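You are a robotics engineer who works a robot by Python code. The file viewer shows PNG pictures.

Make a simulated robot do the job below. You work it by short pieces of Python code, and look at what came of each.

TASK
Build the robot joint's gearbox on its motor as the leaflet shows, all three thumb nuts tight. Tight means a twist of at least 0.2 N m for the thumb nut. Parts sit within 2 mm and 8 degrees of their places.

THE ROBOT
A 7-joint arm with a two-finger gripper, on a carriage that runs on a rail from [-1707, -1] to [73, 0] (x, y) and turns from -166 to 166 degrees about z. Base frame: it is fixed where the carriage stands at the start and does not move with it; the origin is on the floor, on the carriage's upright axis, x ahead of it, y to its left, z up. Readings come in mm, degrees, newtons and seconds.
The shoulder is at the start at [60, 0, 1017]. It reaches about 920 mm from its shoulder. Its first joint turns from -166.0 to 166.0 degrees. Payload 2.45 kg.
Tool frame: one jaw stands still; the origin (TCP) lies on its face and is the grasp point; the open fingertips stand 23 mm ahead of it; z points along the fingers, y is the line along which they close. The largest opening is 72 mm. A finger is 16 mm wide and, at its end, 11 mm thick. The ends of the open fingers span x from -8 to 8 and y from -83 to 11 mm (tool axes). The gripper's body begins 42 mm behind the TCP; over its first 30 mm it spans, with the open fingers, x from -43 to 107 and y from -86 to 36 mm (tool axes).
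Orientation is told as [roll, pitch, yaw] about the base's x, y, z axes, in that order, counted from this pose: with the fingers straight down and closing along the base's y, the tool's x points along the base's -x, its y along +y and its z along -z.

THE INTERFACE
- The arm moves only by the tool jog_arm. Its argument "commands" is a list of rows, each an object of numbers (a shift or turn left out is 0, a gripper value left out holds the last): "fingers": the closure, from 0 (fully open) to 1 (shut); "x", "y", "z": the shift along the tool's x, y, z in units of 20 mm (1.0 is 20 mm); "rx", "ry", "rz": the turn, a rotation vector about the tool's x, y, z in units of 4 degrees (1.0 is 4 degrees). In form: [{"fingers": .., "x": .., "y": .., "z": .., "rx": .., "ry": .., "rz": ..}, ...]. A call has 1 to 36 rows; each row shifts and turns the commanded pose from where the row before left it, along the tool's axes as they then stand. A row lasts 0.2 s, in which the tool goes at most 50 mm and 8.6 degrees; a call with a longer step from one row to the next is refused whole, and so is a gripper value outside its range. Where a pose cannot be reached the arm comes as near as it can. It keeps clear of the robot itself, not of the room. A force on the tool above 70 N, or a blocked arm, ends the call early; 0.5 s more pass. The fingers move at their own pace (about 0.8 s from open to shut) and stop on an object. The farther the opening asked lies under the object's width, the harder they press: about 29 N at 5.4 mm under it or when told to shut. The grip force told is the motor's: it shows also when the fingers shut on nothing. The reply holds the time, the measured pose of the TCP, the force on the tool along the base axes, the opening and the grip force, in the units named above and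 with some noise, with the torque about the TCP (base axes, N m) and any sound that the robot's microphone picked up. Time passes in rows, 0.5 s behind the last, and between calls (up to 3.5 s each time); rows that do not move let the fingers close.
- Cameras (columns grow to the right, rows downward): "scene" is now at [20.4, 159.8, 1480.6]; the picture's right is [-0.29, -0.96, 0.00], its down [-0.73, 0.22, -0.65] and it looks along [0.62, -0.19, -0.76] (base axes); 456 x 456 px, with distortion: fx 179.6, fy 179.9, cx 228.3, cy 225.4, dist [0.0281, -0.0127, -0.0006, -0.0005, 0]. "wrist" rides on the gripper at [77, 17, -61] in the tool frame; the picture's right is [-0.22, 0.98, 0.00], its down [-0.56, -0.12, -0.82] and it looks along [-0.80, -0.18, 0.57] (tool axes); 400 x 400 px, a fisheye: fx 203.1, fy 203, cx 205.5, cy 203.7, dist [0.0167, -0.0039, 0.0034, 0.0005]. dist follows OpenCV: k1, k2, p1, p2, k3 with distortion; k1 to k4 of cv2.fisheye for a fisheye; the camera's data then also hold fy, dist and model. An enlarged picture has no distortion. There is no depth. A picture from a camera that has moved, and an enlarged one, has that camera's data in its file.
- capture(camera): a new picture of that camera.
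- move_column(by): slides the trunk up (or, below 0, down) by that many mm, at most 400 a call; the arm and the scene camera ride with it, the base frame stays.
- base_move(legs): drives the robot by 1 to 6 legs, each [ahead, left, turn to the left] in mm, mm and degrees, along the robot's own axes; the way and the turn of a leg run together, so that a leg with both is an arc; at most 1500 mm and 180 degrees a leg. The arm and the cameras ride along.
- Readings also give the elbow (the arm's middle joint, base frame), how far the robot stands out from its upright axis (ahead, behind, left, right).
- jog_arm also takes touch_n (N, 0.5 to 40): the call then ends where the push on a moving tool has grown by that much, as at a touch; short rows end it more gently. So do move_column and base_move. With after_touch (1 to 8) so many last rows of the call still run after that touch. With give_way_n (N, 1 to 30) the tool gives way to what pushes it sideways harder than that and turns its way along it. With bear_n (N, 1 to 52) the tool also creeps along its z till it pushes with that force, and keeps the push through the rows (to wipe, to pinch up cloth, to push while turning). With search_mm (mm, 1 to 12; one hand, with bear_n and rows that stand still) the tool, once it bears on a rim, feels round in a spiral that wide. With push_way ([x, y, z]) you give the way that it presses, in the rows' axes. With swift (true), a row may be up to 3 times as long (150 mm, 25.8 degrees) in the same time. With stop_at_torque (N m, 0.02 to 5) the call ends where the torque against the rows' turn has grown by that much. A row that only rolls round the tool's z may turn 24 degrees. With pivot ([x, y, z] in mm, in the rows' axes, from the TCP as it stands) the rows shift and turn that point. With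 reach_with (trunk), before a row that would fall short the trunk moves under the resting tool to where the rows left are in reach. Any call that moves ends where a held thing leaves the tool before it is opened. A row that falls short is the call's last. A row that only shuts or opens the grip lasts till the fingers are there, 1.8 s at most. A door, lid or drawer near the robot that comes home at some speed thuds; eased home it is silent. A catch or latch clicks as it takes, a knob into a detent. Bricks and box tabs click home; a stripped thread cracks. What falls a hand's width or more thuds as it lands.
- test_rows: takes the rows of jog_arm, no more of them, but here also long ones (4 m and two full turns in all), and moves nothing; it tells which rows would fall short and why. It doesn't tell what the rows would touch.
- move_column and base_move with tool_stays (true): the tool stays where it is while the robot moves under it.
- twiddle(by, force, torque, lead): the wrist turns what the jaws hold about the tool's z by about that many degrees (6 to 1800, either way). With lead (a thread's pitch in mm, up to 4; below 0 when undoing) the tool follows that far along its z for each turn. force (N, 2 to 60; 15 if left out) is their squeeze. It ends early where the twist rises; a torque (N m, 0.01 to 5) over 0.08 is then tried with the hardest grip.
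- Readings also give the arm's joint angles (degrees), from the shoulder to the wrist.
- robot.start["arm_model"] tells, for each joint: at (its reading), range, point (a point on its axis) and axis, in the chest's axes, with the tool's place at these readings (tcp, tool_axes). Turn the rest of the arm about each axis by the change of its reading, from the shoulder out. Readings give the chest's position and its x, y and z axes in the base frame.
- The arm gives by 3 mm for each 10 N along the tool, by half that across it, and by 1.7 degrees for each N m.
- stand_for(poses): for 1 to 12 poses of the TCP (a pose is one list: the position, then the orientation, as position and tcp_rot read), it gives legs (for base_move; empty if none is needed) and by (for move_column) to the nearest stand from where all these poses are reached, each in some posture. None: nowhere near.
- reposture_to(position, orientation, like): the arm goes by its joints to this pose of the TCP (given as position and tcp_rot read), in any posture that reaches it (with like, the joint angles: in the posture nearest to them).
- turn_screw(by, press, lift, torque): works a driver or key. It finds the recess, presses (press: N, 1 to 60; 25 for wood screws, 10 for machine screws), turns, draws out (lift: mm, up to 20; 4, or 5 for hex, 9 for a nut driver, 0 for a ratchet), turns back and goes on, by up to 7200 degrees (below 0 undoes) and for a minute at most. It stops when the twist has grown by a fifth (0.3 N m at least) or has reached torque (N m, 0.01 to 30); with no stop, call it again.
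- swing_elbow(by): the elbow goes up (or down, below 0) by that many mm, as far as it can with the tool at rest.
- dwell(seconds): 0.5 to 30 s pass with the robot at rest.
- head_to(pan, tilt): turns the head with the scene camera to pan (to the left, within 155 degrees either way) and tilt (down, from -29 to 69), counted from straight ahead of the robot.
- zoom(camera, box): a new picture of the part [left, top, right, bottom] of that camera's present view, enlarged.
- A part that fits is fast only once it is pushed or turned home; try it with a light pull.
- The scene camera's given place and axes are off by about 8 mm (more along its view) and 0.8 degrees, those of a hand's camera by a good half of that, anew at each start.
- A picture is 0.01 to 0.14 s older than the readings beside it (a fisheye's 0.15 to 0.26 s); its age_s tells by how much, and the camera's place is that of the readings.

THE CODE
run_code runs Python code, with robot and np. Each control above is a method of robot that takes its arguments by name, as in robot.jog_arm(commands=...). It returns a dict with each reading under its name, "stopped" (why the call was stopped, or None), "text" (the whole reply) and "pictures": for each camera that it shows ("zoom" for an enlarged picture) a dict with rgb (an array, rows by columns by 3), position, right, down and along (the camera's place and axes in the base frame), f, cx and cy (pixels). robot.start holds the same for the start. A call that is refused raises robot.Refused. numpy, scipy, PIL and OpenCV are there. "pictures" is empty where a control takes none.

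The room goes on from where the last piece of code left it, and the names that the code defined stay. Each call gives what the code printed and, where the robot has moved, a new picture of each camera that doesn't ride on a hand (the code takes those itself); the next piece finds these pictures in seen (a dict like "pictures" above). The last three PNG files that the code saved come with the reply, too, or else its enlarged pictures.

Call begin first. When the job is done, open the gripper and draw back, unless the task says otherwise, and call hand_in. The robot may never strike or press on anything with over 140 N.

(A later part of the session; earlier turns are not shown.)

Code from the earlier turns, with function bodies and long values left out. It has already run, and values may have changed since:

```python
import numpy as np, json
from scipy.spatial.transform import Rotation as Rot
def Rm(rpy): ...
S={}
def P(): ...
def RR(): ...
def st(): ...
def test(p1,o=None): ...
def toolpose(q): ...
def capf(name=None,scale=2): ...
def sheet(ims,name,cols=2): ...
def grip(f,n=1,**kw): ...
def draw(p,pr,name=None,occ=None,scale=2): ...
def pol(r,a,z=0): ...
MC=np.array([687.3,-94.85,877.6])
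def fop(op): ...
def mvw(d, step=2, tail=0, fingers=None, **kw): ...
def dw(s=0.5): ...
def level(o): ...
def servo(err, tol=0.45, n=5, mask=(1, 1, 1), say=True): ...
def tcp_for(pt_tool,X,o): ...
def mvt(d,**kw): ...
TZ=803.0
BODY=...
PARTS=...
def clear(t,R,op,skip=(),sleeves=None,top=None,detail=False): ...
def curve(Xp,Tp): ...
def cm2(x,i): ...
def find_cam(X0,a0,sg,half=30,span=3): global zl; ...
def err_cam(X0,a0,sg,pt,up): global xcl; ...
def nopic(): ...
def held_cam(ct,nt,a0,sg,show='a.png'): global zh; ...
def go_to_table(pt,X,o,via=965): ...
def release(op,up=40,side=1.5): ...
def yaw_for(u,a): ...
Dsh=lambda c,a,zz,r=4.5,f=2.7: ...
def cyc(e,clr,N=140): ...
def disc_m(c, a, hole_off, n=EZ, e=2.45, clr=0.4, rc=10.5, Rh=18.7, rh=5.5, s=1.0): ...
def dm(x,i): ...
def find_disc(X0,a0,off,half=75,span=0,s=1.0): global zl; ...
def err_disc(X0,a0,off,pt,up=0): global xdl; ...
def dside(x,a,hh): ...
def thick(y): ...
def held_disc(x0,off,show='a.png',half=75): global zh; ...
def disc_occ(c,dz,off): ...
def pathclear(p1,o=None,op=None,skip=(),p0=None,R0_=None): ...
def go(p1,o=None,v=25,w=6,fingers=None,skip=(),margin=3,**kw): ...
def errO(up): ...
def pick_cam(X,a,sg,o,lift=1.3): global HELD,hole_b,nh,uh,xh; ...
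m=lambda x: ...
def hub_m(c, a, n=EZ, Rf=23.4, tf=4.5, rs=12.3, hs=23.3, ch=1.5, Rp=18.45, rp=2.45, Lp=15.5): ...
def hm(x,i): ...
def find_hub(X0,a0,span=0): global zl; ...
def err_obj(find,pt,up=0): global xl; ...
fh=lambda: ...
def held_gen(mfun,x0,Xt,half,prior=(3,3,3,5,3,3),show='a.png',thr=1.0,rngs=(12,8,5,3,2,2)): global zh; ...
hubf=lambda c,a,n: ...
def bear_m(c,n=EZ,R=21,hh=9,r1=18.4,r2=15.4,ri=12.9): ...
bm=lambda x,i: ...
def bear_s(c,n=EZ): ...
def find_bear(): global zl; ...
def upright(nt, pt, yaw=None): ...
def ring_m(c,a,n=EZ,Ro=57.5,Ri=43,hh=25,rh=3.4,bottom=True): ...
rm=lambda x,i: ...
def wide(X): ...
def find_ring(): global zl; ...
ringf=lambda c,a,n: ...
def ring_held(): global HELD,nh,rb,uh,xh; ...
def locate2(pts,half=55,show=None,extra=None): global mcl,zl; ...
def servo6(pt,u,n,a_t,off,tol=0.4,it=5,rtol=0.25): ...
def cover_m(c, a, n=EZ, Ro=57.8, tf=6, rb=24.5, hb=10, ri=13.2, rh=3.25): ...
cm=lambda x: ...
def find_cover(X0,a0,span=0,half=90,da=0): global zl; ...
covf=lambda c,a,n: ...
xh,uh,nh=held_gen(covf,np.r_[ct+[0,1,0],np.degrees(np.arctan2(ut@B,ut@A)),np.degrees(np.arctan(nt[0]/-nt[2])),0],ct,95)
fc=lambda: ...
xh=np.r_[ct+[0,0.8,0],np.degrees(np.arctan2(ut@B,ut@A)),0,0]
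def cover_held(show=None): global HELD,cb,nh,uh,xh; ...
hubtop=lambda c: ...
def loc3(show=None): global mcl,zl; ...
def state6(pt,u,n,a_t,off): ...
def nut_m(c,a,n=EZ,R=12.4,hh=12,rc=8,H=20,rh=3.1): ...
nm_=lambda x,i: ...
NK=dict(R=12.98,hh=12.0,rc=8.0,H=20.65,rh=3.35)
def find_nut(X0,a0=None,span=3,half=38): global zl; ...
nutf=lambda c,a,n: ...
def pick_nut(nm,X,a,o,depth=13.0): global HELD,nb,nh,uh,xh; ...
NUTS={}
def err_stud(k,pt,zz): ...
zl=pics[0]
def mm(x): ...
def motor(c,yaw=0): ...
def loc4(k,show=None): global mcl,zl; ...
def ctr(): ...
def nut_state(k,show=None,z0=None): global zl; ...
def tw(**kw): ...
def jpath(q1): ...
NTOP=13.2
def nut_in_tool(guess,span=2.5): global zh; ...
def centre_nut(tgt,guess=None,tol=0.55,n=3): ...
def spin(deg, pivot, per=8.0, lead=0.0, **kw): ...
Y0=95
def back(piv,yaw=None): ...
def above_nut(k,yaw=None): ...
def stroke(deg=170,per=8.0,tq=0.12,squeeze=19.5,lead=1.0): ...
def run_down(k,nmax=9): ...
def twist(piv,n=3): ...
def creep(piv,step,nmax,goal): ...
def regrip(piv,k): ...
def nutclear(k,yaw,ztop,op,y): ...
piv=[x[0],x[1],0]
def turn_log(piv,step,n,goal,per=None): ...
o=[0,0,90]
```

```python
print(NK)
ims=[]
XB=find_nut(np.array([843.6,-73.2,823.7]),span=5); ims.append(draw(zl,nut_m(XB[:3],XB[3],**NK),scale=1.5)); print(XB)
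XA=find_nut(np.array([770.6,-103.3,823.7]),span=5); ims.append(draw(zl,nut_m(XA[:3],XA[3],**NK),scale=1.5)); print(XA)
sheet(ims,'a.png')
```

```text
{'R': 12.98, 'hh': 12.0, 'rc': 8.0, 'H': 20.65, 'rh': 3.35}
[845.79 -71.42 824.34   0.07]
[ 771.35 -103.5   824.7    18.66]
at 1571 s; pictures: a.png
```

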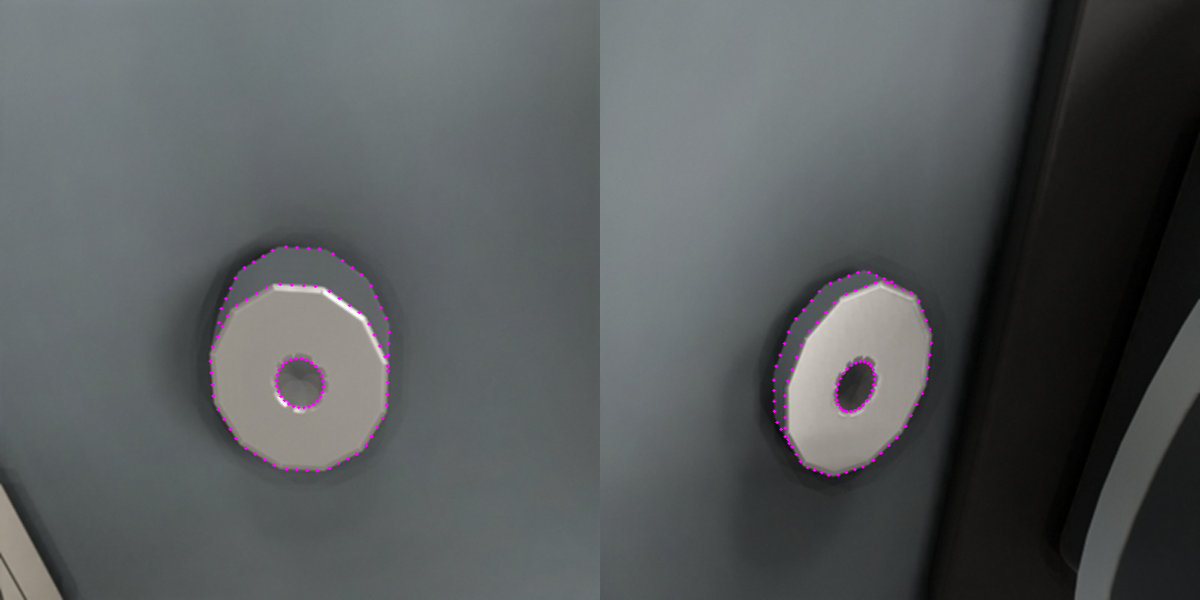

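```python
PARTS['nutA']=([771.4,-103.5],13,21.5); PARTS['nutB']=([845.8,-71.4],13,21.5)
pick_nut('nutB',np.r_[XB[:2],824.0],XB[3],[0,0,90])
print(st(),xh,nh,nb)
capf('w.png')
```

```text
err [-0.06 -0.79 -7.78]
  err [ 0.3   0.16 -0.34]
[846.67 -70.76 823.58   0.13]
None
  err [ 1.46  0.48 -0.32]
  err [ 0.22 -0.16 -0.29]
[ -0.24 -13.02  13.29]
t=1581.0 p=[833.4, -70.4, 838.2] r=[0.1, 0.1, 90.0] F=[0.2, 0.3, 0.0] T=[0.03, -0.01, -0.01] op=23.4 gf=28.9 stop=None
fit [-0.27, -11.07, 12.98, 20.28, -0.31, 0.69] sd [0.1, 0.04, 0.11, 0.71, 0.16, 0.22] n [95] med 0.18
t=1583.3 p=[833.0, -71.1, 862.6] r=[0.1, 0.1, 90.0] F=[-0.3, 0.5, -0.8] T=[-0.01, 0.0, -0.02] op=23.4 gf=29.1 stop=None [ -0.27 -11.07  12.98  20.28  -0.31   0.69] [-0.01  0.01 -1.  ] [ -0.15 -11.32  33.63]
at 1583 s; pictures: scene, a.png, w.png
```

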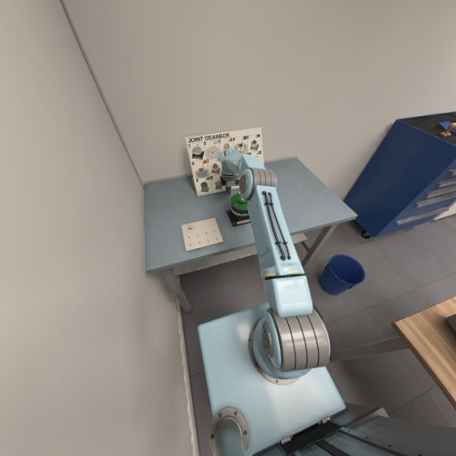

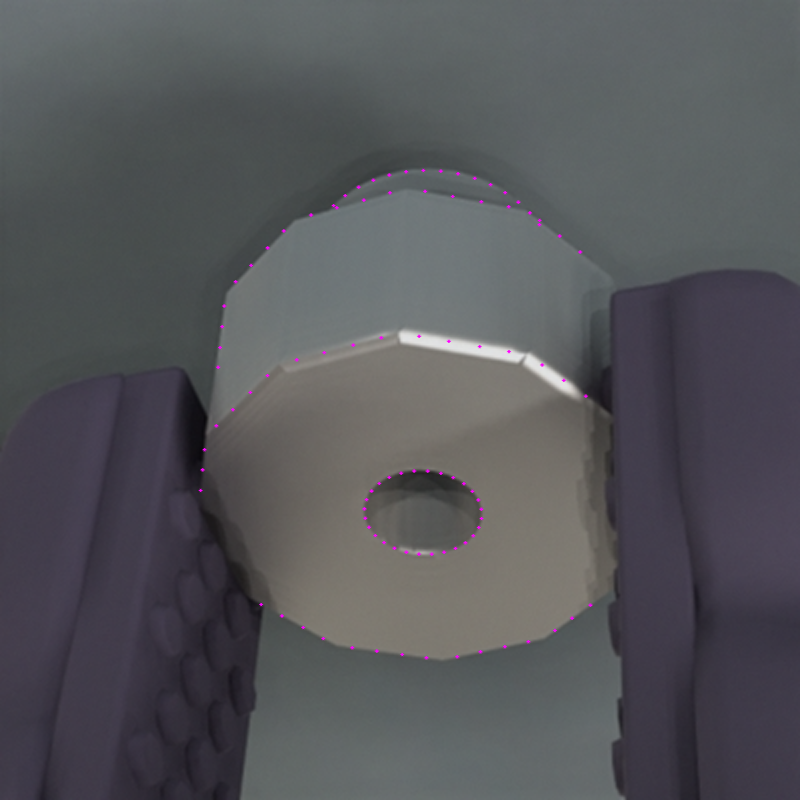

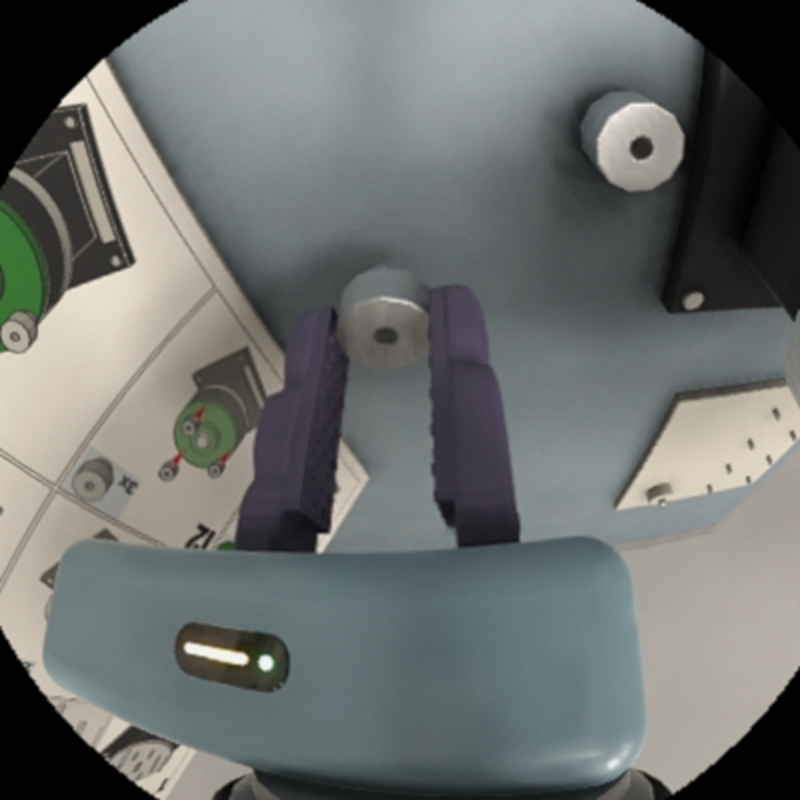

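```python
o=[0,0,95];k=1
go([825,-71,1025],[0,0,90]); 
go(tcp_for(nb,MC+pol(51.5,120*k,115),o),o); print(st(),S['joint angles'])
go(tcp_for(nb,MC+pol(51.5,120*k,75),o),o); go(tcp_for(nb,MC+pol(51.5,120*k,60),o),o); level(o); dw()
servo(err_stud(k,nb,56),tol=0.5,n=3); print(st(),S['joint angles'])
x=loc4(k,show='a.png'); print(x)
```

```text
t=1588.2 p=[652.1, -51.8, 1025.5] r=[-0.1, 0.0, 95.3] F=[-0.7, 0.8, 0.3] T=[0.04, -0.01, -0.01] op=23.4 gf=28.8 stop=None [21.9, 31.0, 23.6, 94.2, -32.6, 67.6, -107.4]
  err [-0.02  1.88 -2.79]
  err [-0.61 -0.01 -0.59]
  err [ 0.39 -0.3   0.38]
t=1595.9 p=[649.5, -50.4, 968.5] r=[-0.2, 0.2, 94.9] F=[0.0, -0.6, -0.1] T=[-0.04, 0.02, -0.02] op=23.4 gf=28.8 stop=None [20.9, 35.0, 22.3, 98.5, -32.1, 57.9, -101.7]
fit [687.64, -94.32, 878.99] sd [0.03, 0.03, 0.05] n [264, 60] med 0.32
[687.64 -94.32 878.99   0.  ]
at 1596 s; pictures: scene, a.png
```

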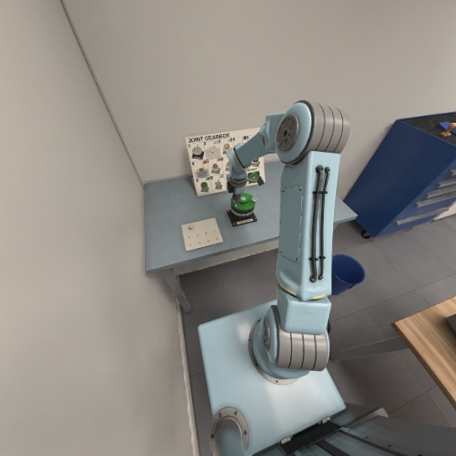

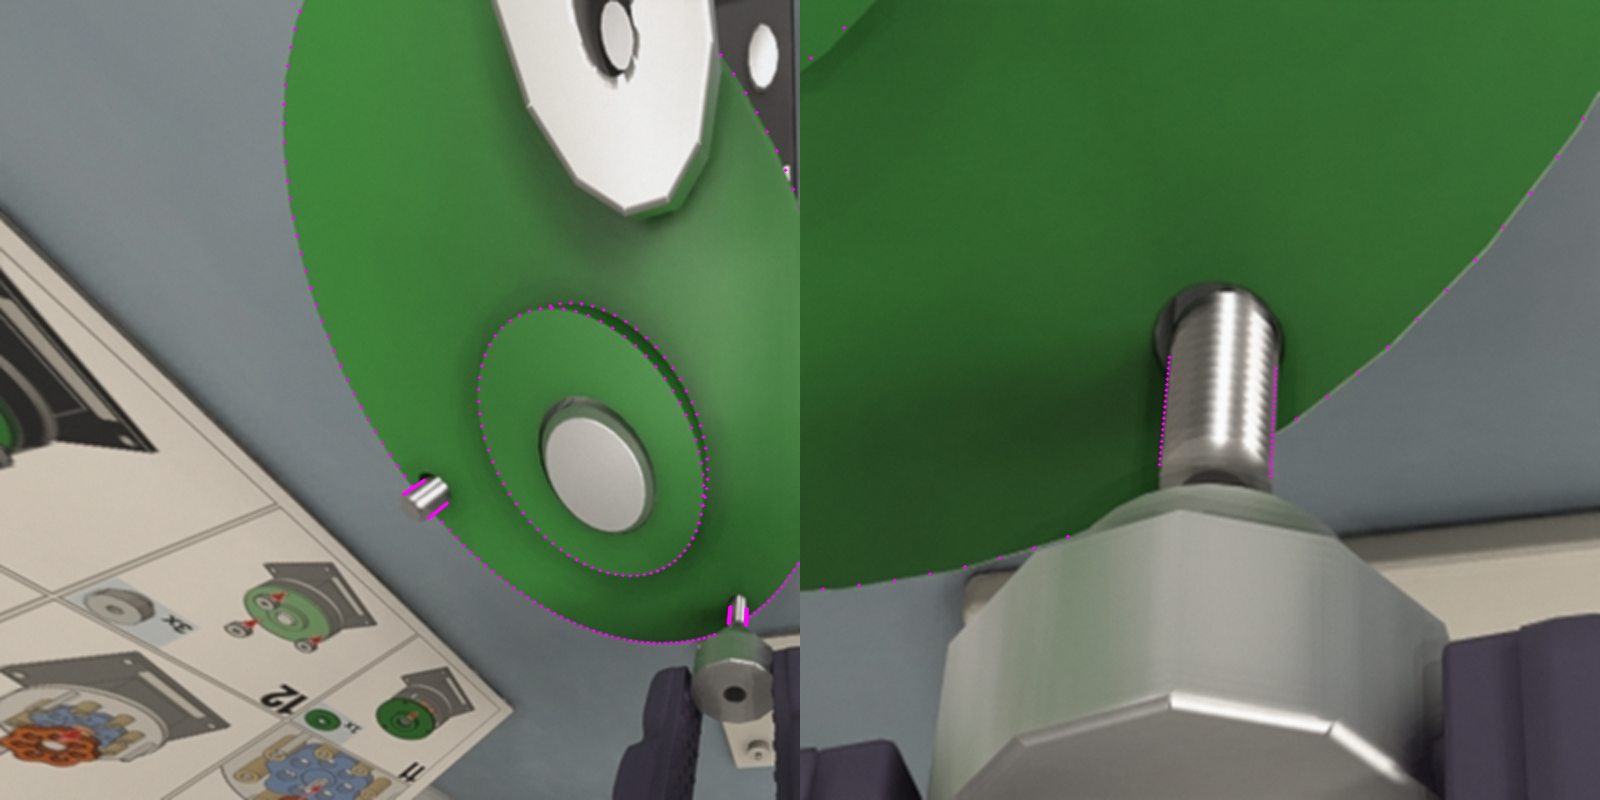

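```python
servo(err_stud(k,nb,48.5),tol=0.45,n=3); print(st())
r=mvw([0,0,-18],step=1,touch_n=3); dw(); print(r['stopped'],st())
x=loc4(k,show='a.png'); t,R=toolpose(zl); print('nut bottom rel stud',t+R@nb-(x[:3]+pol(51.5,120*k,0)))
```

```text
err [ 0.39 -0.3  -7.12]
  err [ 0.66  0.85 -0.21]
  err [-0.39 -0.48 -0.37]
  err [-0.4  -0.49 -0.39]
t=1599.0 p=[651.5, -50.9, 961.6] r=[-0.2, 0.0, 95.0] F=[-0.4, 0.7, -0.7] T=[0.01, 0.04, -0.01] op=23.4 gf=28.9 stop=None
stopped in row 12: the force on the tool changed by as much as was asked; the commanded pose now lies on the row's line, as far along as the tool got t=1602.5 p=[650.0, -50.7, 949.6] r=[-0.2, 0.2, 94.8] F=[0.5, 0.5, 0.0] T=[-0.03, 0.07, -0.02] op=23.4 gf=28.8 stop=None
fit [686.86, -93.75, 878.82] sd [0.04, 0.03, 0.05] n [206, 6] med 0.18
nut bottom rel stud [ 0.02 -0.28 37.15]
at 1603 s; pictures: scene, a.png
```

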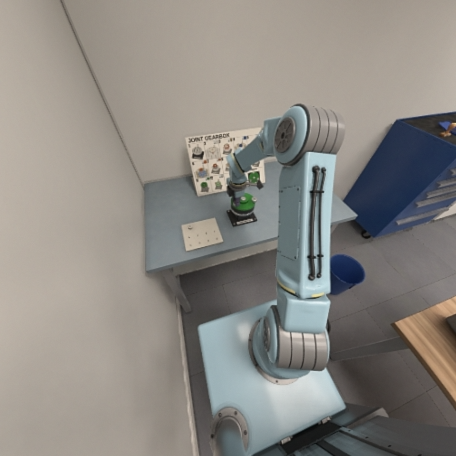

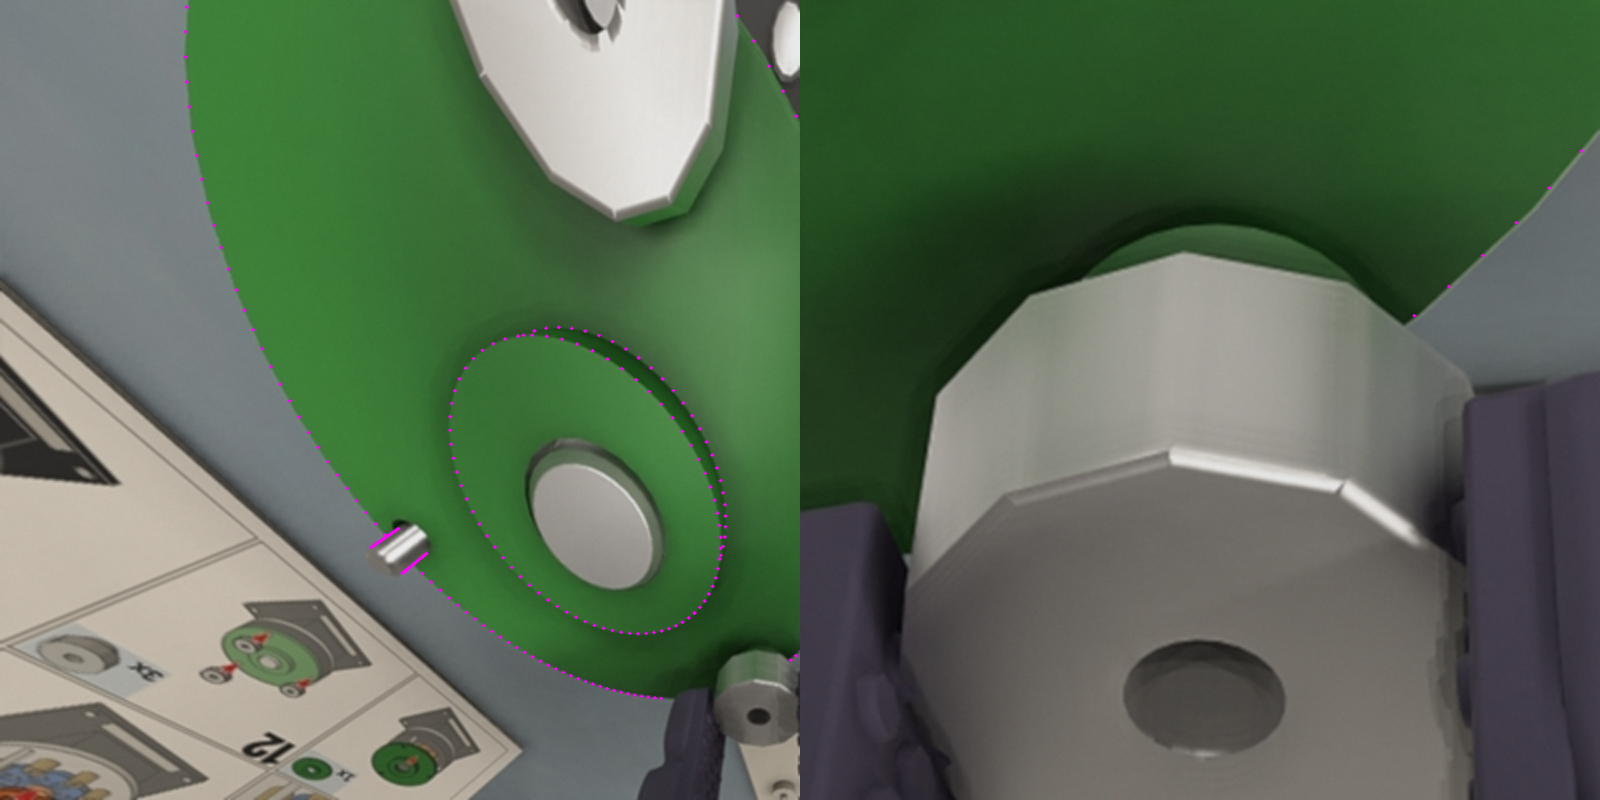

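```python
print(Y0,NTOP)
piv=[nb[0],nb[1]-0.3,0]
r=spin(170,piv,8.0,1.0,stop_at_torque=0.12); print(r['stopped'],st()); dw()
HELD=[]; back(piv); NUTS[1]=57.5; x,c=nut_state(1,show='a.png'); print(S['joint angles'])
```

```text
95 13.2
None t=1607.7 p=[673.6, -46.8, 949.7] r=[0.1, -0.3, -74.8] F=[-2.5, -3.8, -2.4] T=[-0.01, -0.07, 0.05] op=23.4 gf=29.0 stop=None
nut 1 top 56.91 on axis 56.61 off [-0.33 -0.23] angle 7.2 in tool [ -0.27 -13.85  14.13]
[21.4, 36.4, 22.5, 99.8, -32.1, 55.0, -100.4]
at 1618 s; pictures: scene, a.png
```

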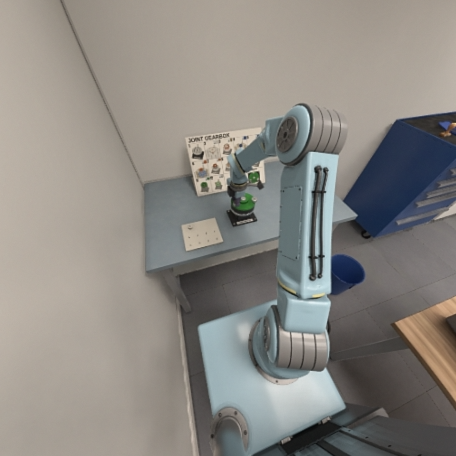

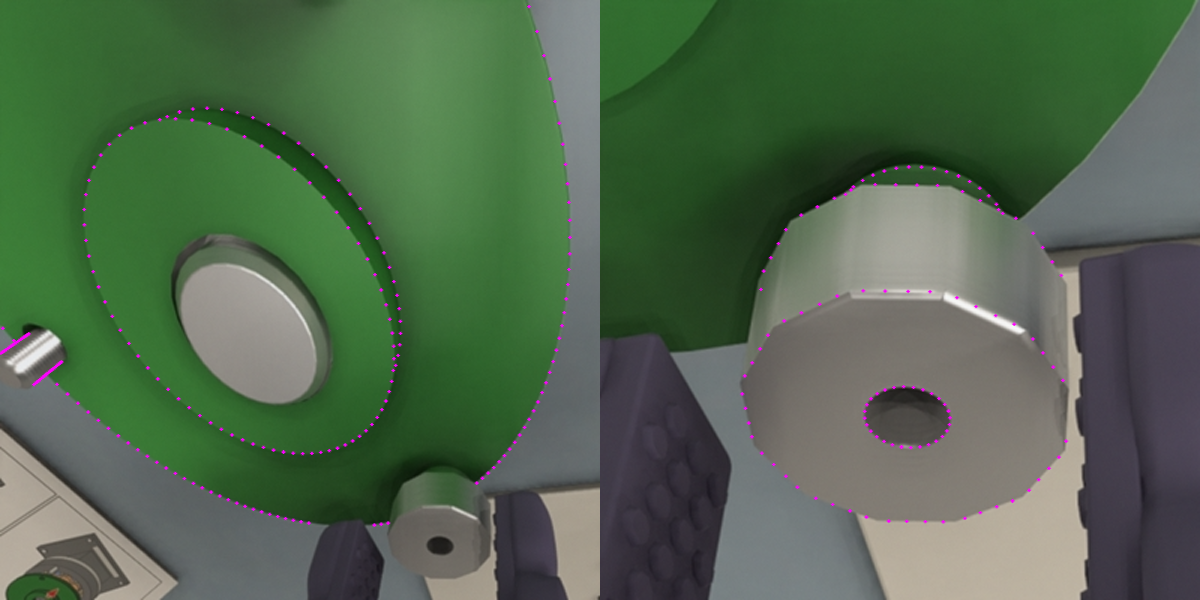

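```python
pv=run_down(1,nmax=11); print(pv,st()); nopic()
```

```text
in tool [ -0.79 -12.13  13.36] turned 170.3 Tz 0.02 0.03 -0.06 F [-3.9, -0.3, 0.0] op 23.7 stop None [-10, 39, -22, 94, 3, 58, 40] []
nut 1 top 56.22 on axis 56.01 off [-0.25 -0.16] angle 8.9 in tool [ -0.87 -15.33  13.17]
 in tool [ -0.53 -12.2   13.29] turned 170.0 Tz 0.0 0.01 -0.01 F [0.6, -1.6, -0.4] op 24.5 stop None [-9, 40, -22, 94, 2, 59, 40] []
nut 1 top 55.82 on axis 55.62 off [-0.25 -0.15] angle 18.0 in tool [ -0.26 -15.08  13.84]
 in tool [ -0.53 -12.35  12.98] turned 170.0 Tz 0.03 0.05 -0.05 F [-1.4, 0.9, -0.1] op 24.9 stop None [-9, 40, -22, 94, 2, 59, 40] []
nut 1 top 55.39 on axis 55.13 off [-0.3 -0.2] angle 27.9 in tool [ -0.87 -14.92  13.66]
 in tool [ -0.94 -12.21  12.91] turned 147.0 Tz -0.02 0.03 0.0 F [-0.7, -1.0, 0.4] op 23.3 stop stopped in row 20: the torque grew by the amount asked; the commanded  [-6, 38, -15, 95, -3, 56, 23] []
[np.float64(-0.9431365377918365), np.float64(-12.213316419475035), 0] t=1681.8 p=[671.3, -42.8, 947.6] r=[-0.2, -0.7, -51.9] F=[-0.7, -1.0, 0.4] T=[0.01, 0.01, 0.0] op=23.3 gf=16.8 stop=None
at 1682 s; pictures: scene, a.png
```

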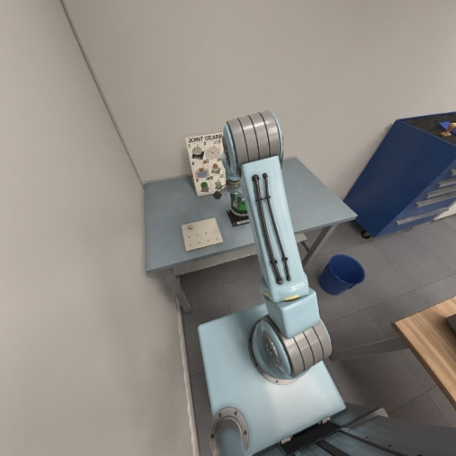

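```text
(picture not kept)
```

```python
back(pv); nut_state(1,z0=54.7); pv=run_down(1,nmax=6); print(pv,st()); nopic()
```

```text
nut 1 top 54.83 on axis 54.78 off [-0.13 -0.02] angle 15.4 in tool [ -2.14 -14.7   13.21]
 in tool [ -0.12 -12.23  13.22] turned 169.7 Tz -0.02 0.01 -0.03 F [-4.2, 0.1, 0.9] op 23.9 stop None [-9, 40, -21, 94, 2, 59, 40] []
nut 1 top 54.55 on axis 54.33 off [-0.24 -0.18] angle 7.4 in tool [ -0.1  -15.13  13.64]
 in tool [ -0.38 -12.11  13.03] turned 169.8 Tz -0.01 0.07 -0.03 F [0.0, -1.3, 0.0] op 23.8 stop None [-9, 39, -21, 94, 2, 58, 40] []
nut 1 top 54.02 on axis 53.84 off [-0.22 -0.14] angle 9.1 in tool [ -1.02 -14.75  14.06]
 in tool [ -0.58 -12.19  12.73] turned 169.4 Tz 0.01 0.02 0.03 F [0.4, 0.5, 0.0] op 23.6 stop None [-9, 39, -21, 94, 2, 58, 40] []
nut 1 top 53.47 on axis 53.31 off [-0.2  -0.13] angle 9.3 in tool [ -0.11 -15.47  12.58]
 in tool [  0.02 -12.17  13.29] turned 83.3 Tz 0.01 -0.06 -0.03 F [-1.1, -0.4, 0.6] op 23.9 stop stopped in row 36: the torque grew by the amount asked; the commanded  [6, 36, 2, 97, -16, 55, -29] []
[np.float64(0.022343468902214444), np.float64(-12.174140902742637), 0] t=1788.8 p=[660.1, -39.0, 946.4] r=[0.4, 0.3, 11.8] F=[-1.1, -0.4, 0.6] T=[0.0, 0.02, -0.03] op=23.9 gf=27.3 stop=None
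at 1789 s; pictures: scene, a.png
```

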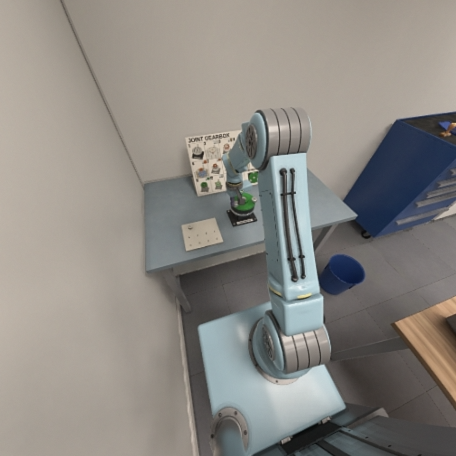

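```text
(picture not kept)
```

```python
grip(1,2); dw(); piv=pv; ZT=13.2
turn_log(piv,8,10,0.16,per=4); print(st()); nopic()
```

```text
yaw 3.8 T at end 0.155 rest 0.051 F [0.74 0.15 0.43] op 23.9 gf 27.4 nut angle in hand 2.1 []
  yaw -4.4 T at end 0.089 rest 0.061 F [ 1.15 -0.08  0.02] op 23.9 gf 27.5 nut angle in hand 2.1 []
  yaw -12.3 T at end 0.188 rest 0.082 F [ 0.7  -0.06  0.13] op 23.9 gf 27.8 nut angle in hand 1.9 []
  yaw -20.1 T at end 0.183 rest 0.094 F [-0.18  0.38 -0.1 ] op 23.9 gf 27.5 nut angle in hand 1.9 []
  yaw -28.3 T at end 0.179 rest 0.065 F [ 0.84 -0.19  0.08] op 23.9 gf 28.2 nut angle in hand 1.8 []
  yaw -36.2 T at end 0.129 rest 0.062 F [ 0.33 -0.71 -0.14] op 23.9 gf 27.5 nut angle in hand 2.1 []
  yaw -44.1 T at end 0.294 rest 0.114 F [-0.34 -1.03  0.08] op 23.9 gf 27.8 nut angle in hand 2.5 []
  yaw -52.4 T at end 0.296 rest 0.104 F [ 0.39 -0.79  0.24] op 23.9 gf 27.5 nut angle in hand 2.4 []
  yaw -60.1 T at end 0.2 rest 0.117 F [ 0.09 -0.74  0.14] op 23.9 gf 27.3 nut angle in hand 2.2 []
  yaw -68.3 T at end 0.3 rest 0.135 F [ 0.32 -0.79  0.07] op 24.4 gf 27.7 nut angle in hand 3.0 []
t=1807.8 p=[674.3, -46.1, 946.1] r=[0.0, 0.4, -68.3] F=[0.9, -1.7, -0.7] T=[0.02, 0.02, 0.13] op=24.4 gf=27.7 stop=None
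at 1808 s; pictures: scene, a.png
```

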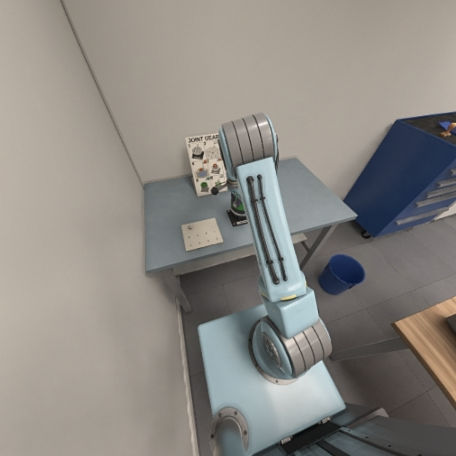

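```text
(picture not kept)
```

```python
print([(y,nutclear(1,y,3.5,30,-14.5),nutclear(1,y,3.5,23.5,-11.8)) for y in range(-120,1,10)])
def deep(k,yaw,zt=3.5,op=30):
    # from a shallow, open stand over the nut
    global piv,ZT
    assert nutclear(k,yaw,zt,op,-14.3)>1.0
    grip(fop(op),2)
    x=centre_nut(np.array([-0.4,-14.3,NTOP]),n=2)
    r=mvt([0,0,x[2]-zt],step=1.5,touch_n=3); dw()
    if r['stopped']: raise RuntimeError('touch')
    x=centre_nut(np.array([-0.4,-12.0,zt]),guess=[-0.4,-14.3,zt]); grip(1,2); dw(); ZT=zt
    x2=nut_in_tool([x[0],-11.7,zt],span=1.5); piv=[x2[0],x2[1],0]; print('before',x,'after',x2,st())
back(piv,-20); print(st())
deep(1,-20); nopic()
```

```text
[(-120, -0.5, 1.4), (-110, 2.8, 4.0), (-100, 4.1, 4.1), (-90, 4.1, 4.1), (-80, 4.1, 4.1), (-70, 4.1, 4.1), (-60, 4.1, 4.1), (-50, 4.1, 4.1), (-40, 4.1, 4.1), (-30, 4.1, 4.1), (-20, 4.1, 4.1), (-10, 2.6, 4.1), (0, -0.6, 2.2)]
t=1814.2 p=[667.6, -35.2, 945.5] r=[0.0, -0.1, -19.8] F=[0.6, 0.7, -0.5] T=[-0.03, -0.01, 0.01] op=32.3 gf=0.1 stop=None
before [ -0.29 -12.31   3.27  14.6 ] after [ -0.32 -11.53   3.3   14.62] t=1820.6 p=[666.7, -39.1, 935.3] r=[-0.1, -0.2, -20.0] F=[0.1, -2.3, -0.4] T=[-0.04, 0.07, 0.03] op=23.9 gf=28.3 stop=None
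at 1821 s; pictures: scene, a.png
```

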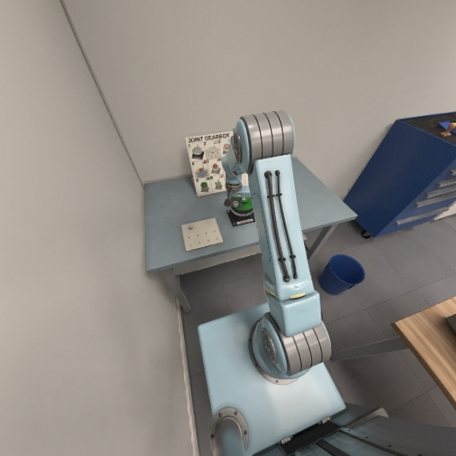

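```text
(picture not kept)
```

```python
def turn_log2(piv,step,n,goal,per=None,ymin=None):
    a0=None;out=[]
    for i in range(n):
        if ymin is not None and S['tcp_rot'][2]-step<ymin: print('range end'); break
        r=spin(step,piv,per=per or step,lead=1.0); Tm=S['torque'][2]-np.cross(RR()@np.array(piv)/1000,S['wrist_force'])[2]; T,F=twist(piv,2); x=nut_in_tool([piv[0],piv[1],ZT],span=1.5)
        a=x[3]%30; a0=a if a0 is None else a0; sl=(a-a0+15)%30-15; snd=[l for l in r['text'].split('\n') if 'sound' in l]
        print('  yaw',S['tcp_rot'][2],'T end',round(Tm,3),'rest',round(T,3),'F',np.round(F,1),'op',S['opening'],'gf',S['finger_force'],'angle',round(a,1),'slip',round(sl,1),snd)
        out.append((Tm,T,sl))
        if T>goal or snd or abs(sl)>9: break
    return out
o_=turn_log2(piv,4,22,0.30,ymin=-108); print(st(),S['joint angles']); nopic()
```

```text
yaw -23.8 T end 0.373 rest 0.148 F [-2.2 -3.5  0.2] op 23.9 gf 28.9 angle 15.4 slip 0.0 []
  yaw -27.7 T end 0.263 rest 0.134 F [-0.7 -2.6  0. ] op 23.9 gf 28.2 angle 15.6 slip 0.2 []
  yaw -31.9 T end 0.321 rest 0.165 F [-1.3 -3.9  0.2] op 24.1 gf 28.7 angle 17.4 slip 2.0 []
  yaw -35.9 T end 0.284 rest 0.203 F [-1.5 -3.4  0.4] op 24.6 gf 29.5 angle 21.0 slip 5.6 []
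  yaw -39.7 T end 0.26 rest 0.112 F [ 0.6 -1.   0.2] op 24.6 gf 29.1 angle 23.9 slip 8.6 []
  yaw -43.9 T end 0.233 rest 0.117 F [-0.8 -3.2  0.4] op 24.6 gf 28.5 angle 27.9 slip 12.5 []
t=1829.7 p=[670.7, -42.1, 936.2] r=[-0.2, 0.2, -43.9] F=[-1.1, -3.7, 0.1] T=[-0.01, -0.03, 0.13] op=24.6 gf=28.5 stop=None [-4.1, 39.0, -12.6, 95.2, -3.9, 55.2, 16.1]
at 1830 s; pictures: scene, a.png
```

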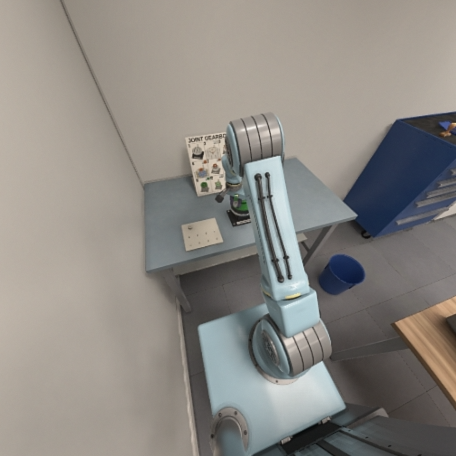

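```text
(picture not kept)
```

```python
def regrip(k,yaw,zt=3.5,op=30):
    # stays deep: yaw must be in the free range
    global piv
    assert nutclear(k,yaw,zt,op,-14.3)>1.0
    grip(fop(op),2); mvt([0,2.6,0],step=3.5); d=-((yaw-S['tcp_rot'][2]+180)%360-180)
    r=spin(d,[piv[0],piv[1]-2.6,0],per=6); dw(); level([0,0,yaw])
    x=centre_nut(np.array([-0.4,-12.0,zt]),guess=[-0.4,-14.3,zt]); grip(1,2); dw()
    x2=nut_in_tool([x[0],-11.7,zt],span=1.5); piv=[x2[0],x2[1],0]; print(' regrip: angle',round(x[3]%30,1),round(x2[3]%30,1),'A',round((S['tcp_rot'][2]+x2[3])%30,1),'at',x2[:3],'op',S['opening'],'F',S['wrist_force'],'Tz',S['torque'][2])
regrip(1,-22)
o_=turn_log2(piv,4,15,0.35,ymin=-108); print(st()); nopic()
```

```text
regrip: angle 5.9 6.7 A 14.5 at [ -0.63 -11.06   2.93] op 23.4 F [-0.7, -1.4, 0.1] Tz -0.03
  yaw -25.9 T end 0.276 rest 0.148 F [-1.9 -3.9 -0.2] op 23.4 gf 28.7 angle 9.3 slip 0.0 []
  yaw -29.5 T end 0.303 rest 0.136 F [-1.  -2.8  0.3] op 23.4 gf 29.1 angle 9.3 slip 0.0 []
  yaw -34.0 T end 0.354 rest 0.146 F [-0.2 -4.4 -0.2] op 23.4 gf 28.5 angle 9.4 slip 0.1 []
  yaw -37.9 T end 0.378 rest 0.161 F [ 0.2 -4.2 -0.2] op 23.4 gf 28.9 angle 9.4 slip 0.1 []
  yaw -41.8 T end 0.299 rest 0.141 F [-0.8 -3.1  0. ] op 23.4 gf 29.3 angle 9.6 slip 0.3 []
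  yaw -45.8 T end 0.385 rest 0.175 F [ 0.3 -4.4  0.1] op 23.4 gf 28.9 angle 9.9 slip 0.6 []
  yaw -50.1 T end 0.42 rest 0.177 F [-0.8 -3.1 -0.1] op 23.4 gf 28.5 angle 10.3 slip 1.0 []
  yaw -53.8 T end 0.433 rest 0.186 F [ 0.1 -4.   0.3] op 23.4 gf 29.6 angle 10.6 slip 1.2 []
  yaw -57.6 T end 0.398 rest 0.191 F [-0.6 -4.2  0.3] op 23.4 gf 28.7 angle 10.7 slip 1.4 []
  yaw -61.9 T end 0.433 rest 0.177 F [-0.1 -3.6 -0. ] op 23.4 gf 29.0 angle 10.5 slip 1.2 []
  yaw -66.0 T end 0.365 rest 0.173 F [ 0.1 -4.7  0.1] op 23.4 gf 29.1 angle 10.7 slip 1.4 []
  yaw -69.5 T end 0.375 rest 0.184 F [ 0.1 -3.5 -0.1] op 23.6 gf 28.9 angle 13.1 slip 3.8 []
  yaw -73.9 T end 0.348 rest 0.153 F [ 0.8 -0.9  0.1] op 23.6 gf 28.7 angle 17.0 slip 7.7 []
  yaw -77.7 T end 0.289 rest 0.175 F [1.9 1.5 0. ] op 24.0 gf 29.1 angle 20.3 slip 11.0 []
t=1859.9 p=[673.4, -45.7, 935.3] r=[0.1, 0.2, -77.7] F=[2.8, 1.2, 0.5] T=[0.0, -0.01, 0.14] op=24.0 gf=29.1 stop=None
at 1860 s; pictures: scene, a.png
```

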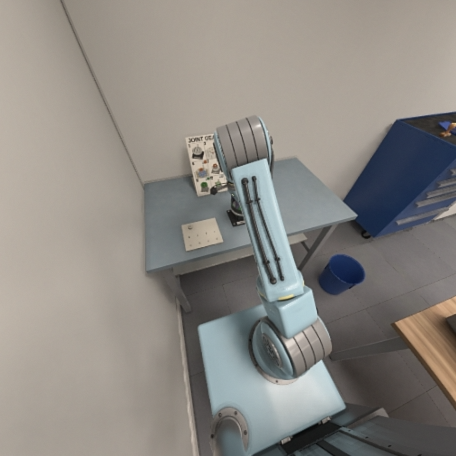

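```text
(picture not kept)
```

```python
grip(fop(31),2); mvt([0,3.0,0],step=3.5); dw()
r=mvw([0,0,30],step=3,touch_n=4); dw(); print(st())
x,c=nut_state(1,show='a.png',z0=53.0)
PARTS['nut1']=(list((MC+pol(51.5,120))[:2]),13,MC[2]+54-TZ)
go(P()+[0,0,60],[0,0,-40]); print(st())
print(PARTS)
print(BODY.shape,BODY.min(0),BODY.max(0))
XAw=np.array([771.4,-103.5,824.0])
res=[]
for yaw in range(-180,180,15):
  for tilt in (0,5,10,15,20,25,30):
    for az in (0,):
        R=Rot.from_rotvec(np.radians(tilt)*np.array([0,1.,0])).as_matrix()@Rm([0,0,yaw])  # top of the hand leans toward +x
        t=XAw+[0,0,-5]-R@np.array([-0.4,-14.2,16])
        c=clear(t,R,31,skip=('nutA',))
        res.append((min(c['f'][0],c['b'][0]),yaw,tilt,c))
for tilt in (0,5,10,15,20,25,30):
    for r_ in sorted([q for q in res if q[2]==tilt],key=lambda q:-q[0])[:4]: print(r_)
```

```text
t=1864.7 p=[675.6, -45.6, 966.0] r=[-0.3, 0.5, -78.3] F=[-1.1, 0.1, -0.4] T=[0.0, -0.05, 0.02] op=31.5 gf=0.0 stop=None
nut 1 top 53.94 on axis 54.39 off [-0.23 -0.33] angle 2.6 in tool [ -1.96 -13.96  33.34]
t=1867.1 p=[675.6, -45.2, 1026.5] r=[0.3, -0.2, -40.0] F=[0.8, 0.0, -0.4] T=[0.01, -0.03, 0.01] op=31.5 gf=0.1 stop=None
{'nutA': ([771.4, -103.5], 13, 21.5), 'peg': ([683, 171], 12, 24), 'tray1': ([670, 85], 50, 16), 'tray2': ([670, 170], 50, 16), 'hubtop': ([np.float64(687.3), np.float64(-94.85)], 12.5, np.float64(123.60000000000002)), 'ringon': ([np.float64(687.3), np.float64(-94.85)], 57.9, np.float64(107.60000000000002)), 'boss': ([np.float64(687.3), np.float64(-94.85)], 25, np.float64(119.60000000000002)), 'nut2': ([np.float64(661.55), np.float64(-139.45030829489858)], 13, np.float64(128.60000000000002)), 'nut1': ([np.float64(661.55), np.float64(-50.2496917051014)], 13, np.float64(128.60000000000002))}
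(2359, 3) [ -60.  -87. -180.] [110.  60. -42.]
(-10.9, -165, 0, {'f': (11.5, 'ringon'), 'b': (-10.9, 'ringon')})
(-14.0, -150, 0, {'f': (3.4, 'ringon'), 'b': (-14.0, 'ringon')})
(-14.3, -180, 0, {'f': (17.0, 'ringon'), 'b': (-14.3, 'ringon')})
(-15.6, 150, 0, {'f': (9.7, 'ringon'), 'b': (-15.6, 'ringon')})
(-4.4, -165, 5, {'f': (12.4, 'ringon'), 'b': (-4.4, 'ringon')})
(-7.6, -180, 5, {'f': (17.8, 'ringon'), 'b': (-7.6, 'ringon')})
(-9.4, -150, 5, {'f': (4.8, 'ringon'), 'b': (-9.4, 'ringon')})
(-11.5, 165, 5, {'f': (16.9, 'ringon'), 'b': (-11.5, 'ringon')})
(2.5, -165, 10, {'f': (12.3, 'ringon'), 'b': (2.5, 'ringon')})
(-0.7, -180, 10, {'f': (17.6, 'ringon'), 'b': (-0.7, 'ringon')})
(-4.5, 165, 10, {'f': (16.7, 'ringon'), 'b': (-4.5, 'ringon')})
(-4.6, -150, 10, {'f': (5.7, 'ringon'), 'b': (-4.6, 'ringon')})
(9.5, -165, 15, {'f': (12.2, 'ringon'), 'b': (9.5, 'ringon')})
(6.3, -180, 15, {'f': (17.4, 'ringon'), 'b': (6.3, 'ringon')})
(2.7, 165, 15, {'f': (16.5, 'ringon'), 'b': (2.7, 'ringon')})
(0.5, -150, 15, {'f': (5.7, 'ringon'), 'b': (0.5, 'ringon')})
(13.5, -180, 20, {'f': (17.3, 'ringon'), 'b': (13.5, 'ringon')})
(11.2, -165, 20, {'f': (12.2, 'ringon'), 'b': (11.2, 'leaflet')})
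(10.1, 165, 20, {'f': (16.5, 'ringon'), 'b': (10.1, 'ringon')})
(6.5, 150, 20, {'f': (11.2, 'ringon'), 'b': (6.5, 'ringon')})
(16.6, 165, 25, {'f': (16.6, 'ringon'), 'b': (17.6, 'ringon')})
(14.5, -180, 25, {'f': (17.2, 'ringon'), 'b': (14.5, 'leaflet')})
(11.5, 150, 25, {'f': (11.5, 'ringon'), 'b': (14.2, 'ringon')})
(5.9, 135, 25, {'f': (5.9, 'ringon'), 'b': (10.4, 'ringon')})
(13.7, 165, 30, {'f': (16.7, 'ringon'), 'b': (13.7, 'table')})
(11.9, 150, 30, {'f': (11.9, 'ringon'), 'b': (20.0, 'table')})
(9.1, -180, 30, {'f': (17.2, 'ringon'), 'b': (9.1, 'leaflet')})
(6.5, 135, 30, {'f': (6.5, 'ringon'), 'b': (16.6, 'ringon')})
at 1867 s; pictures: scene, a.png
```

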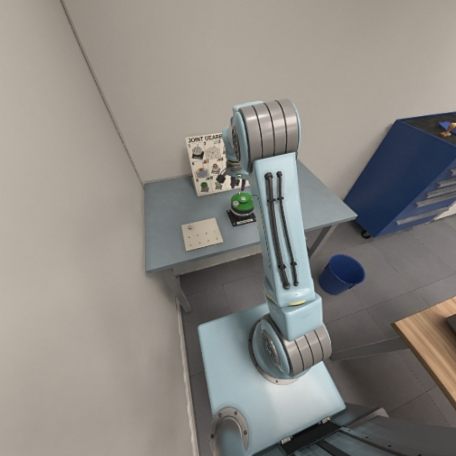

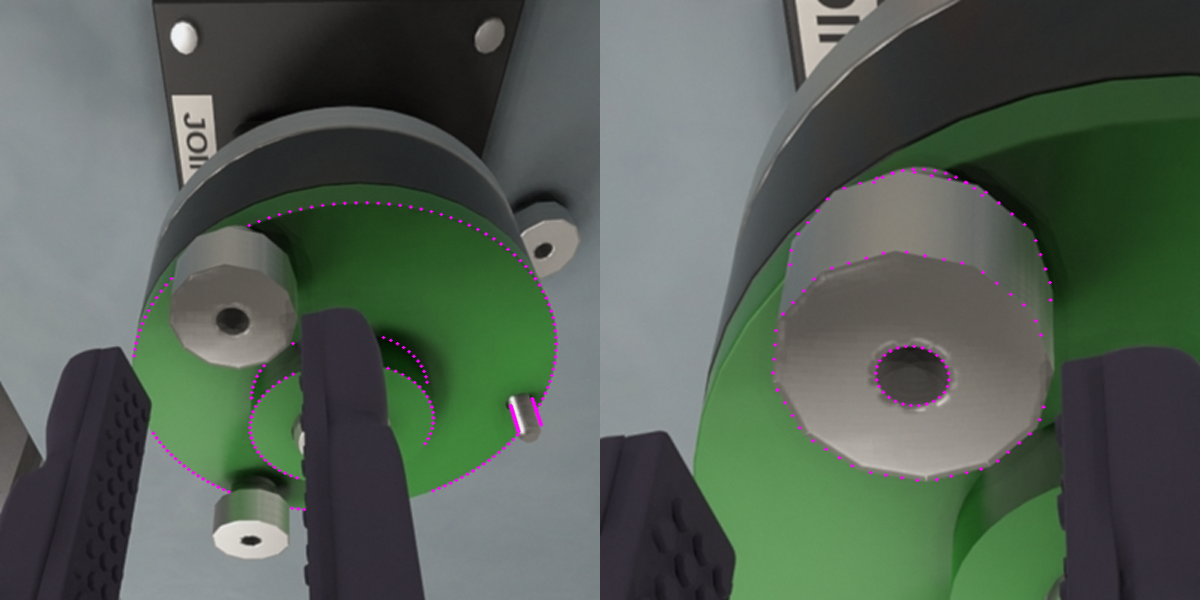

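```python
am=robot.start['arm_model']; print(am if len(str(am))<1800 else str(am)[:1800])
res=[]
for yaw in range(-180,180,10):
  for pit in range(-60,61,10):
        R=Rm([0,pit,yaw])
        t=XAw+[0,0,-5]-R@np.array([-0.4,-14.2,14])
        c=clear(t,R,31,skip=('nutA',)); w=t-R[:,2]*260
        res.append((min(c['f'][0],c['b'][0]),yaw,pit,round(float(np.hypot(w[0]-131,w[1]))),c))
for r_ in sorted([q for q in res if q[3]<730],key=lambda q:-q[0])[:25]: print(r_)
```

```text
{'at': [40.77, 3.54, -3.6, 114.4, -20.08, 73.07, -64.82], 'range': [[-164.0, 164.0], [-84.0, 118.0], [-147.0, 147.0], [2.0, 147.0], [-164.0, 164.0], [-164.0, 164.0], [-172.0, 172.0]], 'point': [[60.0, 0.0, -168.4], [60.0, 0.0, 0.0], [65.7, -4.9, 121.5], [106.3, -43.1, 402.7], [184.6, -119.7, 388.0], [323.5, -256.2, 284.7], [323.5, -256.2, 214.7]], 'axis': [[0.0, 0.0, -1.0], [0.653, 0.7573, 0.0], [0.0468, -0.0404, 0.9981], [0.6992, 0.7149, -0.0039], [0.6303, -0.6191, -0.4685], [0.7836, 0.3684, -0.5002], [0.0, 0.0, -1.0]], 'slides': [False, False, False, False, False, False, False], 'tcp': [323.5, -256.2, 103.1], 'tool_axes': [[-1.0, 0.0, 0.0], [0.0, 1.0, 0.0], [0.0, 0.0, -1.0]]}
(1.8, 140, -20, 725, {'f': (5.7, 'ringon'), 'b': (1.8, 'ringon')})
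(1.6, -160, -10, 698, {'f': (9.5, 'ringon'), 'b': (1.6, 'ringon')})
(0.5, -170, -10, 699, {'f': (14.1, 'ringon'), 'b': (0.5, 'ringon')})
(-1.1, -180, -10, 698, {'f': (17.2, 'ringon'), 'b': (-1.1, 'ringon')})
(-2.6, 130, -20, 714, {'f': (2.3, 'ringon'), 'b': (-2.6, 'ringon')})
(-2.9, -140, -20, 724, {'f': (1.0, 'ringon'), 'b': (-2.9, 'ringon')})
(-3.1, 170, -10, 697, {'f': (17.6, 'ringon'), 'b': (-3.1, 'ringon')})
(-3.9, -150, -10, 695, {'f': (5.2, 'ringon'), 'b': (-3.9, 'ringon')})
(-3.9, 110, -30, 715, {'f': (-2.0, 'ringon'), 'b': (-3.9, 'ringon')})
(-4.3, -40, 10, 697, {'f': (5.7, 'ringon'), 'b': (-4.3, 'ringon')})
(-5.6, 160, -10, 694, {'f': (14.7, 'ringon'), 'b': (-5.6, 'ringon')})
(-7.4, 120, -20, 702, {'f': (-0.3, 'ringon'), 'b': (-7.4, 'ringon')})
(-8.4, 150, -10, 689, {'f': (10.4, 'ringon'), 'b': (-8.4, 'ringon')})
(-9.1, 70, 60, 719, {'f': (-2.0, 'ringon'), 'b': (-9.1, 'ringon')})
(-9.9, -160, 0, 656, {'f': (8.7, 'ringon'), 'b': (-9.9, 'ringon')})
(-10.3, 100, -30, 694, {'f': (-3.3, 'ringon'), 'b': (-10.3, 'ringon')})
(-11.5, 140, -10, 684, {'f': (6.3, 'ringon'), 'b': (-11.5, 'ringon')})
(-12.0, -170, 0, 654, {'f': (13.8, 'ringon'), 'b': (-12.0, 'ringon')})
(-12.1, 90, -40, 686, {'f': (-4.1, 'ringon'), 'b': (-12.1, 'table')})
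(-12.1, 100, -40, 714, {'f': (-2.4, 'ringon'), 'b': (-12.1, 'table')})
(-12.1, 110, -20, 688, {'f': (-2.5, 'ringon'), 'b': (-12.1, 'ringon')})
(-12.5, -50, 10, 694, {'f': (1.1, 'ringon'), 'b': (-12.5, 'ringon')})
(-12.6, 130, -10, 677, {'f': (2.4, 'ringon'), 'b': (-12.6, 'ringon')})
(-13.1, -60, 20, 721, {'f': (-1.4, 'ringon'), 'b': (-13.1, 'ringon')})
(-13.1, 60, 40, 718, {'f': (-2.0, 'ringon'), 'b': (-13.1, 'ringon')})
at 1867 s; pictures: none, as the robot has not moved
```

```python
res=[]
for yaw in range(-180,180,5):
  for pit in list(range(-35,-9,3))+list(range(11,40,3)):
        R=Rm([0,pit,yaw])
        t=XAw+[0,0,-5]-R@np.array([-0.4,-14.2,16]); w=t-R[:,2]*181.6; d=float(np.hypot(w[0]-131,w[1]))
        if d>726 or w[0]<t[0]: continue
        c=clear(t,R,31,skip=('nutA',))
        res.append((min(c['f'][0],c['b'][0]),yaw,pit,round(d),c))
for r_ in sorted(res,key=lambda q:-q[0])[:30]: print(r_)
print(S['trunk travel left (down, up)'],S['chest position'])
```

```text
(15.1, 165, -23, 725, {'f': (16.2, 'ringon'), 'b': (15.1, 'ringon')})
(14.1, -175, -20, 718, {'f': (15.8, 'ringon'), 'b': (14.1, 'ringon')})
(14.1, -170, -20, 718, {'f': (14.1, 'ringon'), 'b': (14.5, 'ringon')})
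(13.9, 160, -23, 723, {'f': (14.7, 'ringon'), 'b': (13.9, 'ringon')})
(13.5, -180, -20, 718, {'f': (17.3, 'ringon'), 'b': (13.5, 'ringon')})
(12.7, 175, -20, 718, {'f': (18.8, 'ringon'), 'b': (12.7, 'ringon')})
(12.3, 155, -23, 720, {'f': (12.6, 'ringon'), 'b': (12.3, 'ringon')})
(11.9, 170, -20, 717, {'f': (17.6, 'ringon'), 'b': (11.9, 'ringon')})
(11.8, -165, -20, 717, {'f': (11.8, 'ringon'), 'b': (12.8, 'leaflet')})
(10.7, -165, -17, 708, {'f': (11.9, 'ringon'), 'b': (10.7, 'ringon')})
(10.6, 165, -20, 715, {'f': (16.3, 'ringon'), 'b': (10.6, 'ringon')})
(10.4, 150, -23, 717, {'f': (10.4, 'ringon'), 'b': (10.7, 'ringon')})
(10.3, -170, -17, 708, {'f': (14.2, 'ringon'), 'b': (10.3, 'ringon')})
(9.8, -175, -17, 709, {'f': (15.9, 'ringon'), 'b': (9.8, 'ringon')})
(9.5, -160, -20, 715, {'f': (9.5, 'ringon'), 'b': (11.8, 'leaflet')})
(9.5, -160, -17, 707, {'f': (9.5, 'ringon'), 'b': (10.7, 'ringon')})
(9.4, 160, -20, 713, {'f': (14.8, 'ringon'), 'b': (9.4, 'ringon')})
(9.2, -180, -17, 708, {'f': (17.3, 'ringon'), 'b': (9.2, 'ringon')})
(8.9, -165, -23, 726, {'f': (11.8, 'ringon'), 'b': (8.9, 'leaflet')})
(8.3, 145, -23, 714, {'f': (8.3, 'ringon'), 'b': (8.8, 'ringon')})
(8.2, 145, -26, 723, {'f': (8.2, 'ringon'), 'b': (13.3, 'ringon')})
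(8.2, 175, -17, 708, {'f': (18.8, 'ringon'), 'b': (8.2, 'ringon')})
(8.0, -160, -23, 724, {'f': (9.4, 'ringon'), 'b': (8.0, 'leaflet')})
(7.8, 155, -20, 711, {'f': (12.7, 'ringon'), 'b': (7.8, 'ringon')})
(7.5, 170, -17, 707, {'f': (17.7, 'ringon'), 'b': (7.5, 'ringon')})
(7.3, -155, -20, 713, {'f': (7.3, 'ringon'), 'b': (11.4, 'ringon')})
(7.3, -155, -17, 705, {'f': (7.3, 'ringon'), 'b': (8.1, 'ringon')})
(7.2, -155, -23, 722, {'f': (7.2, 'ringon'), 'b': (7.9, 'leaflet')})
(6.9, -160, -14, 698, {'f': (9.6, 'ringon'), 'b': (6.9, 'ringon')})
(6.6, -165, -14, 699, {'f': (12.0, 'ringon'), 'b': (6.6, 'ringon')})
[-502.0, 88.0] [70.1, -0.6, 1018.9]
at 1867 s; pictures: none, as the robot has not moved
```

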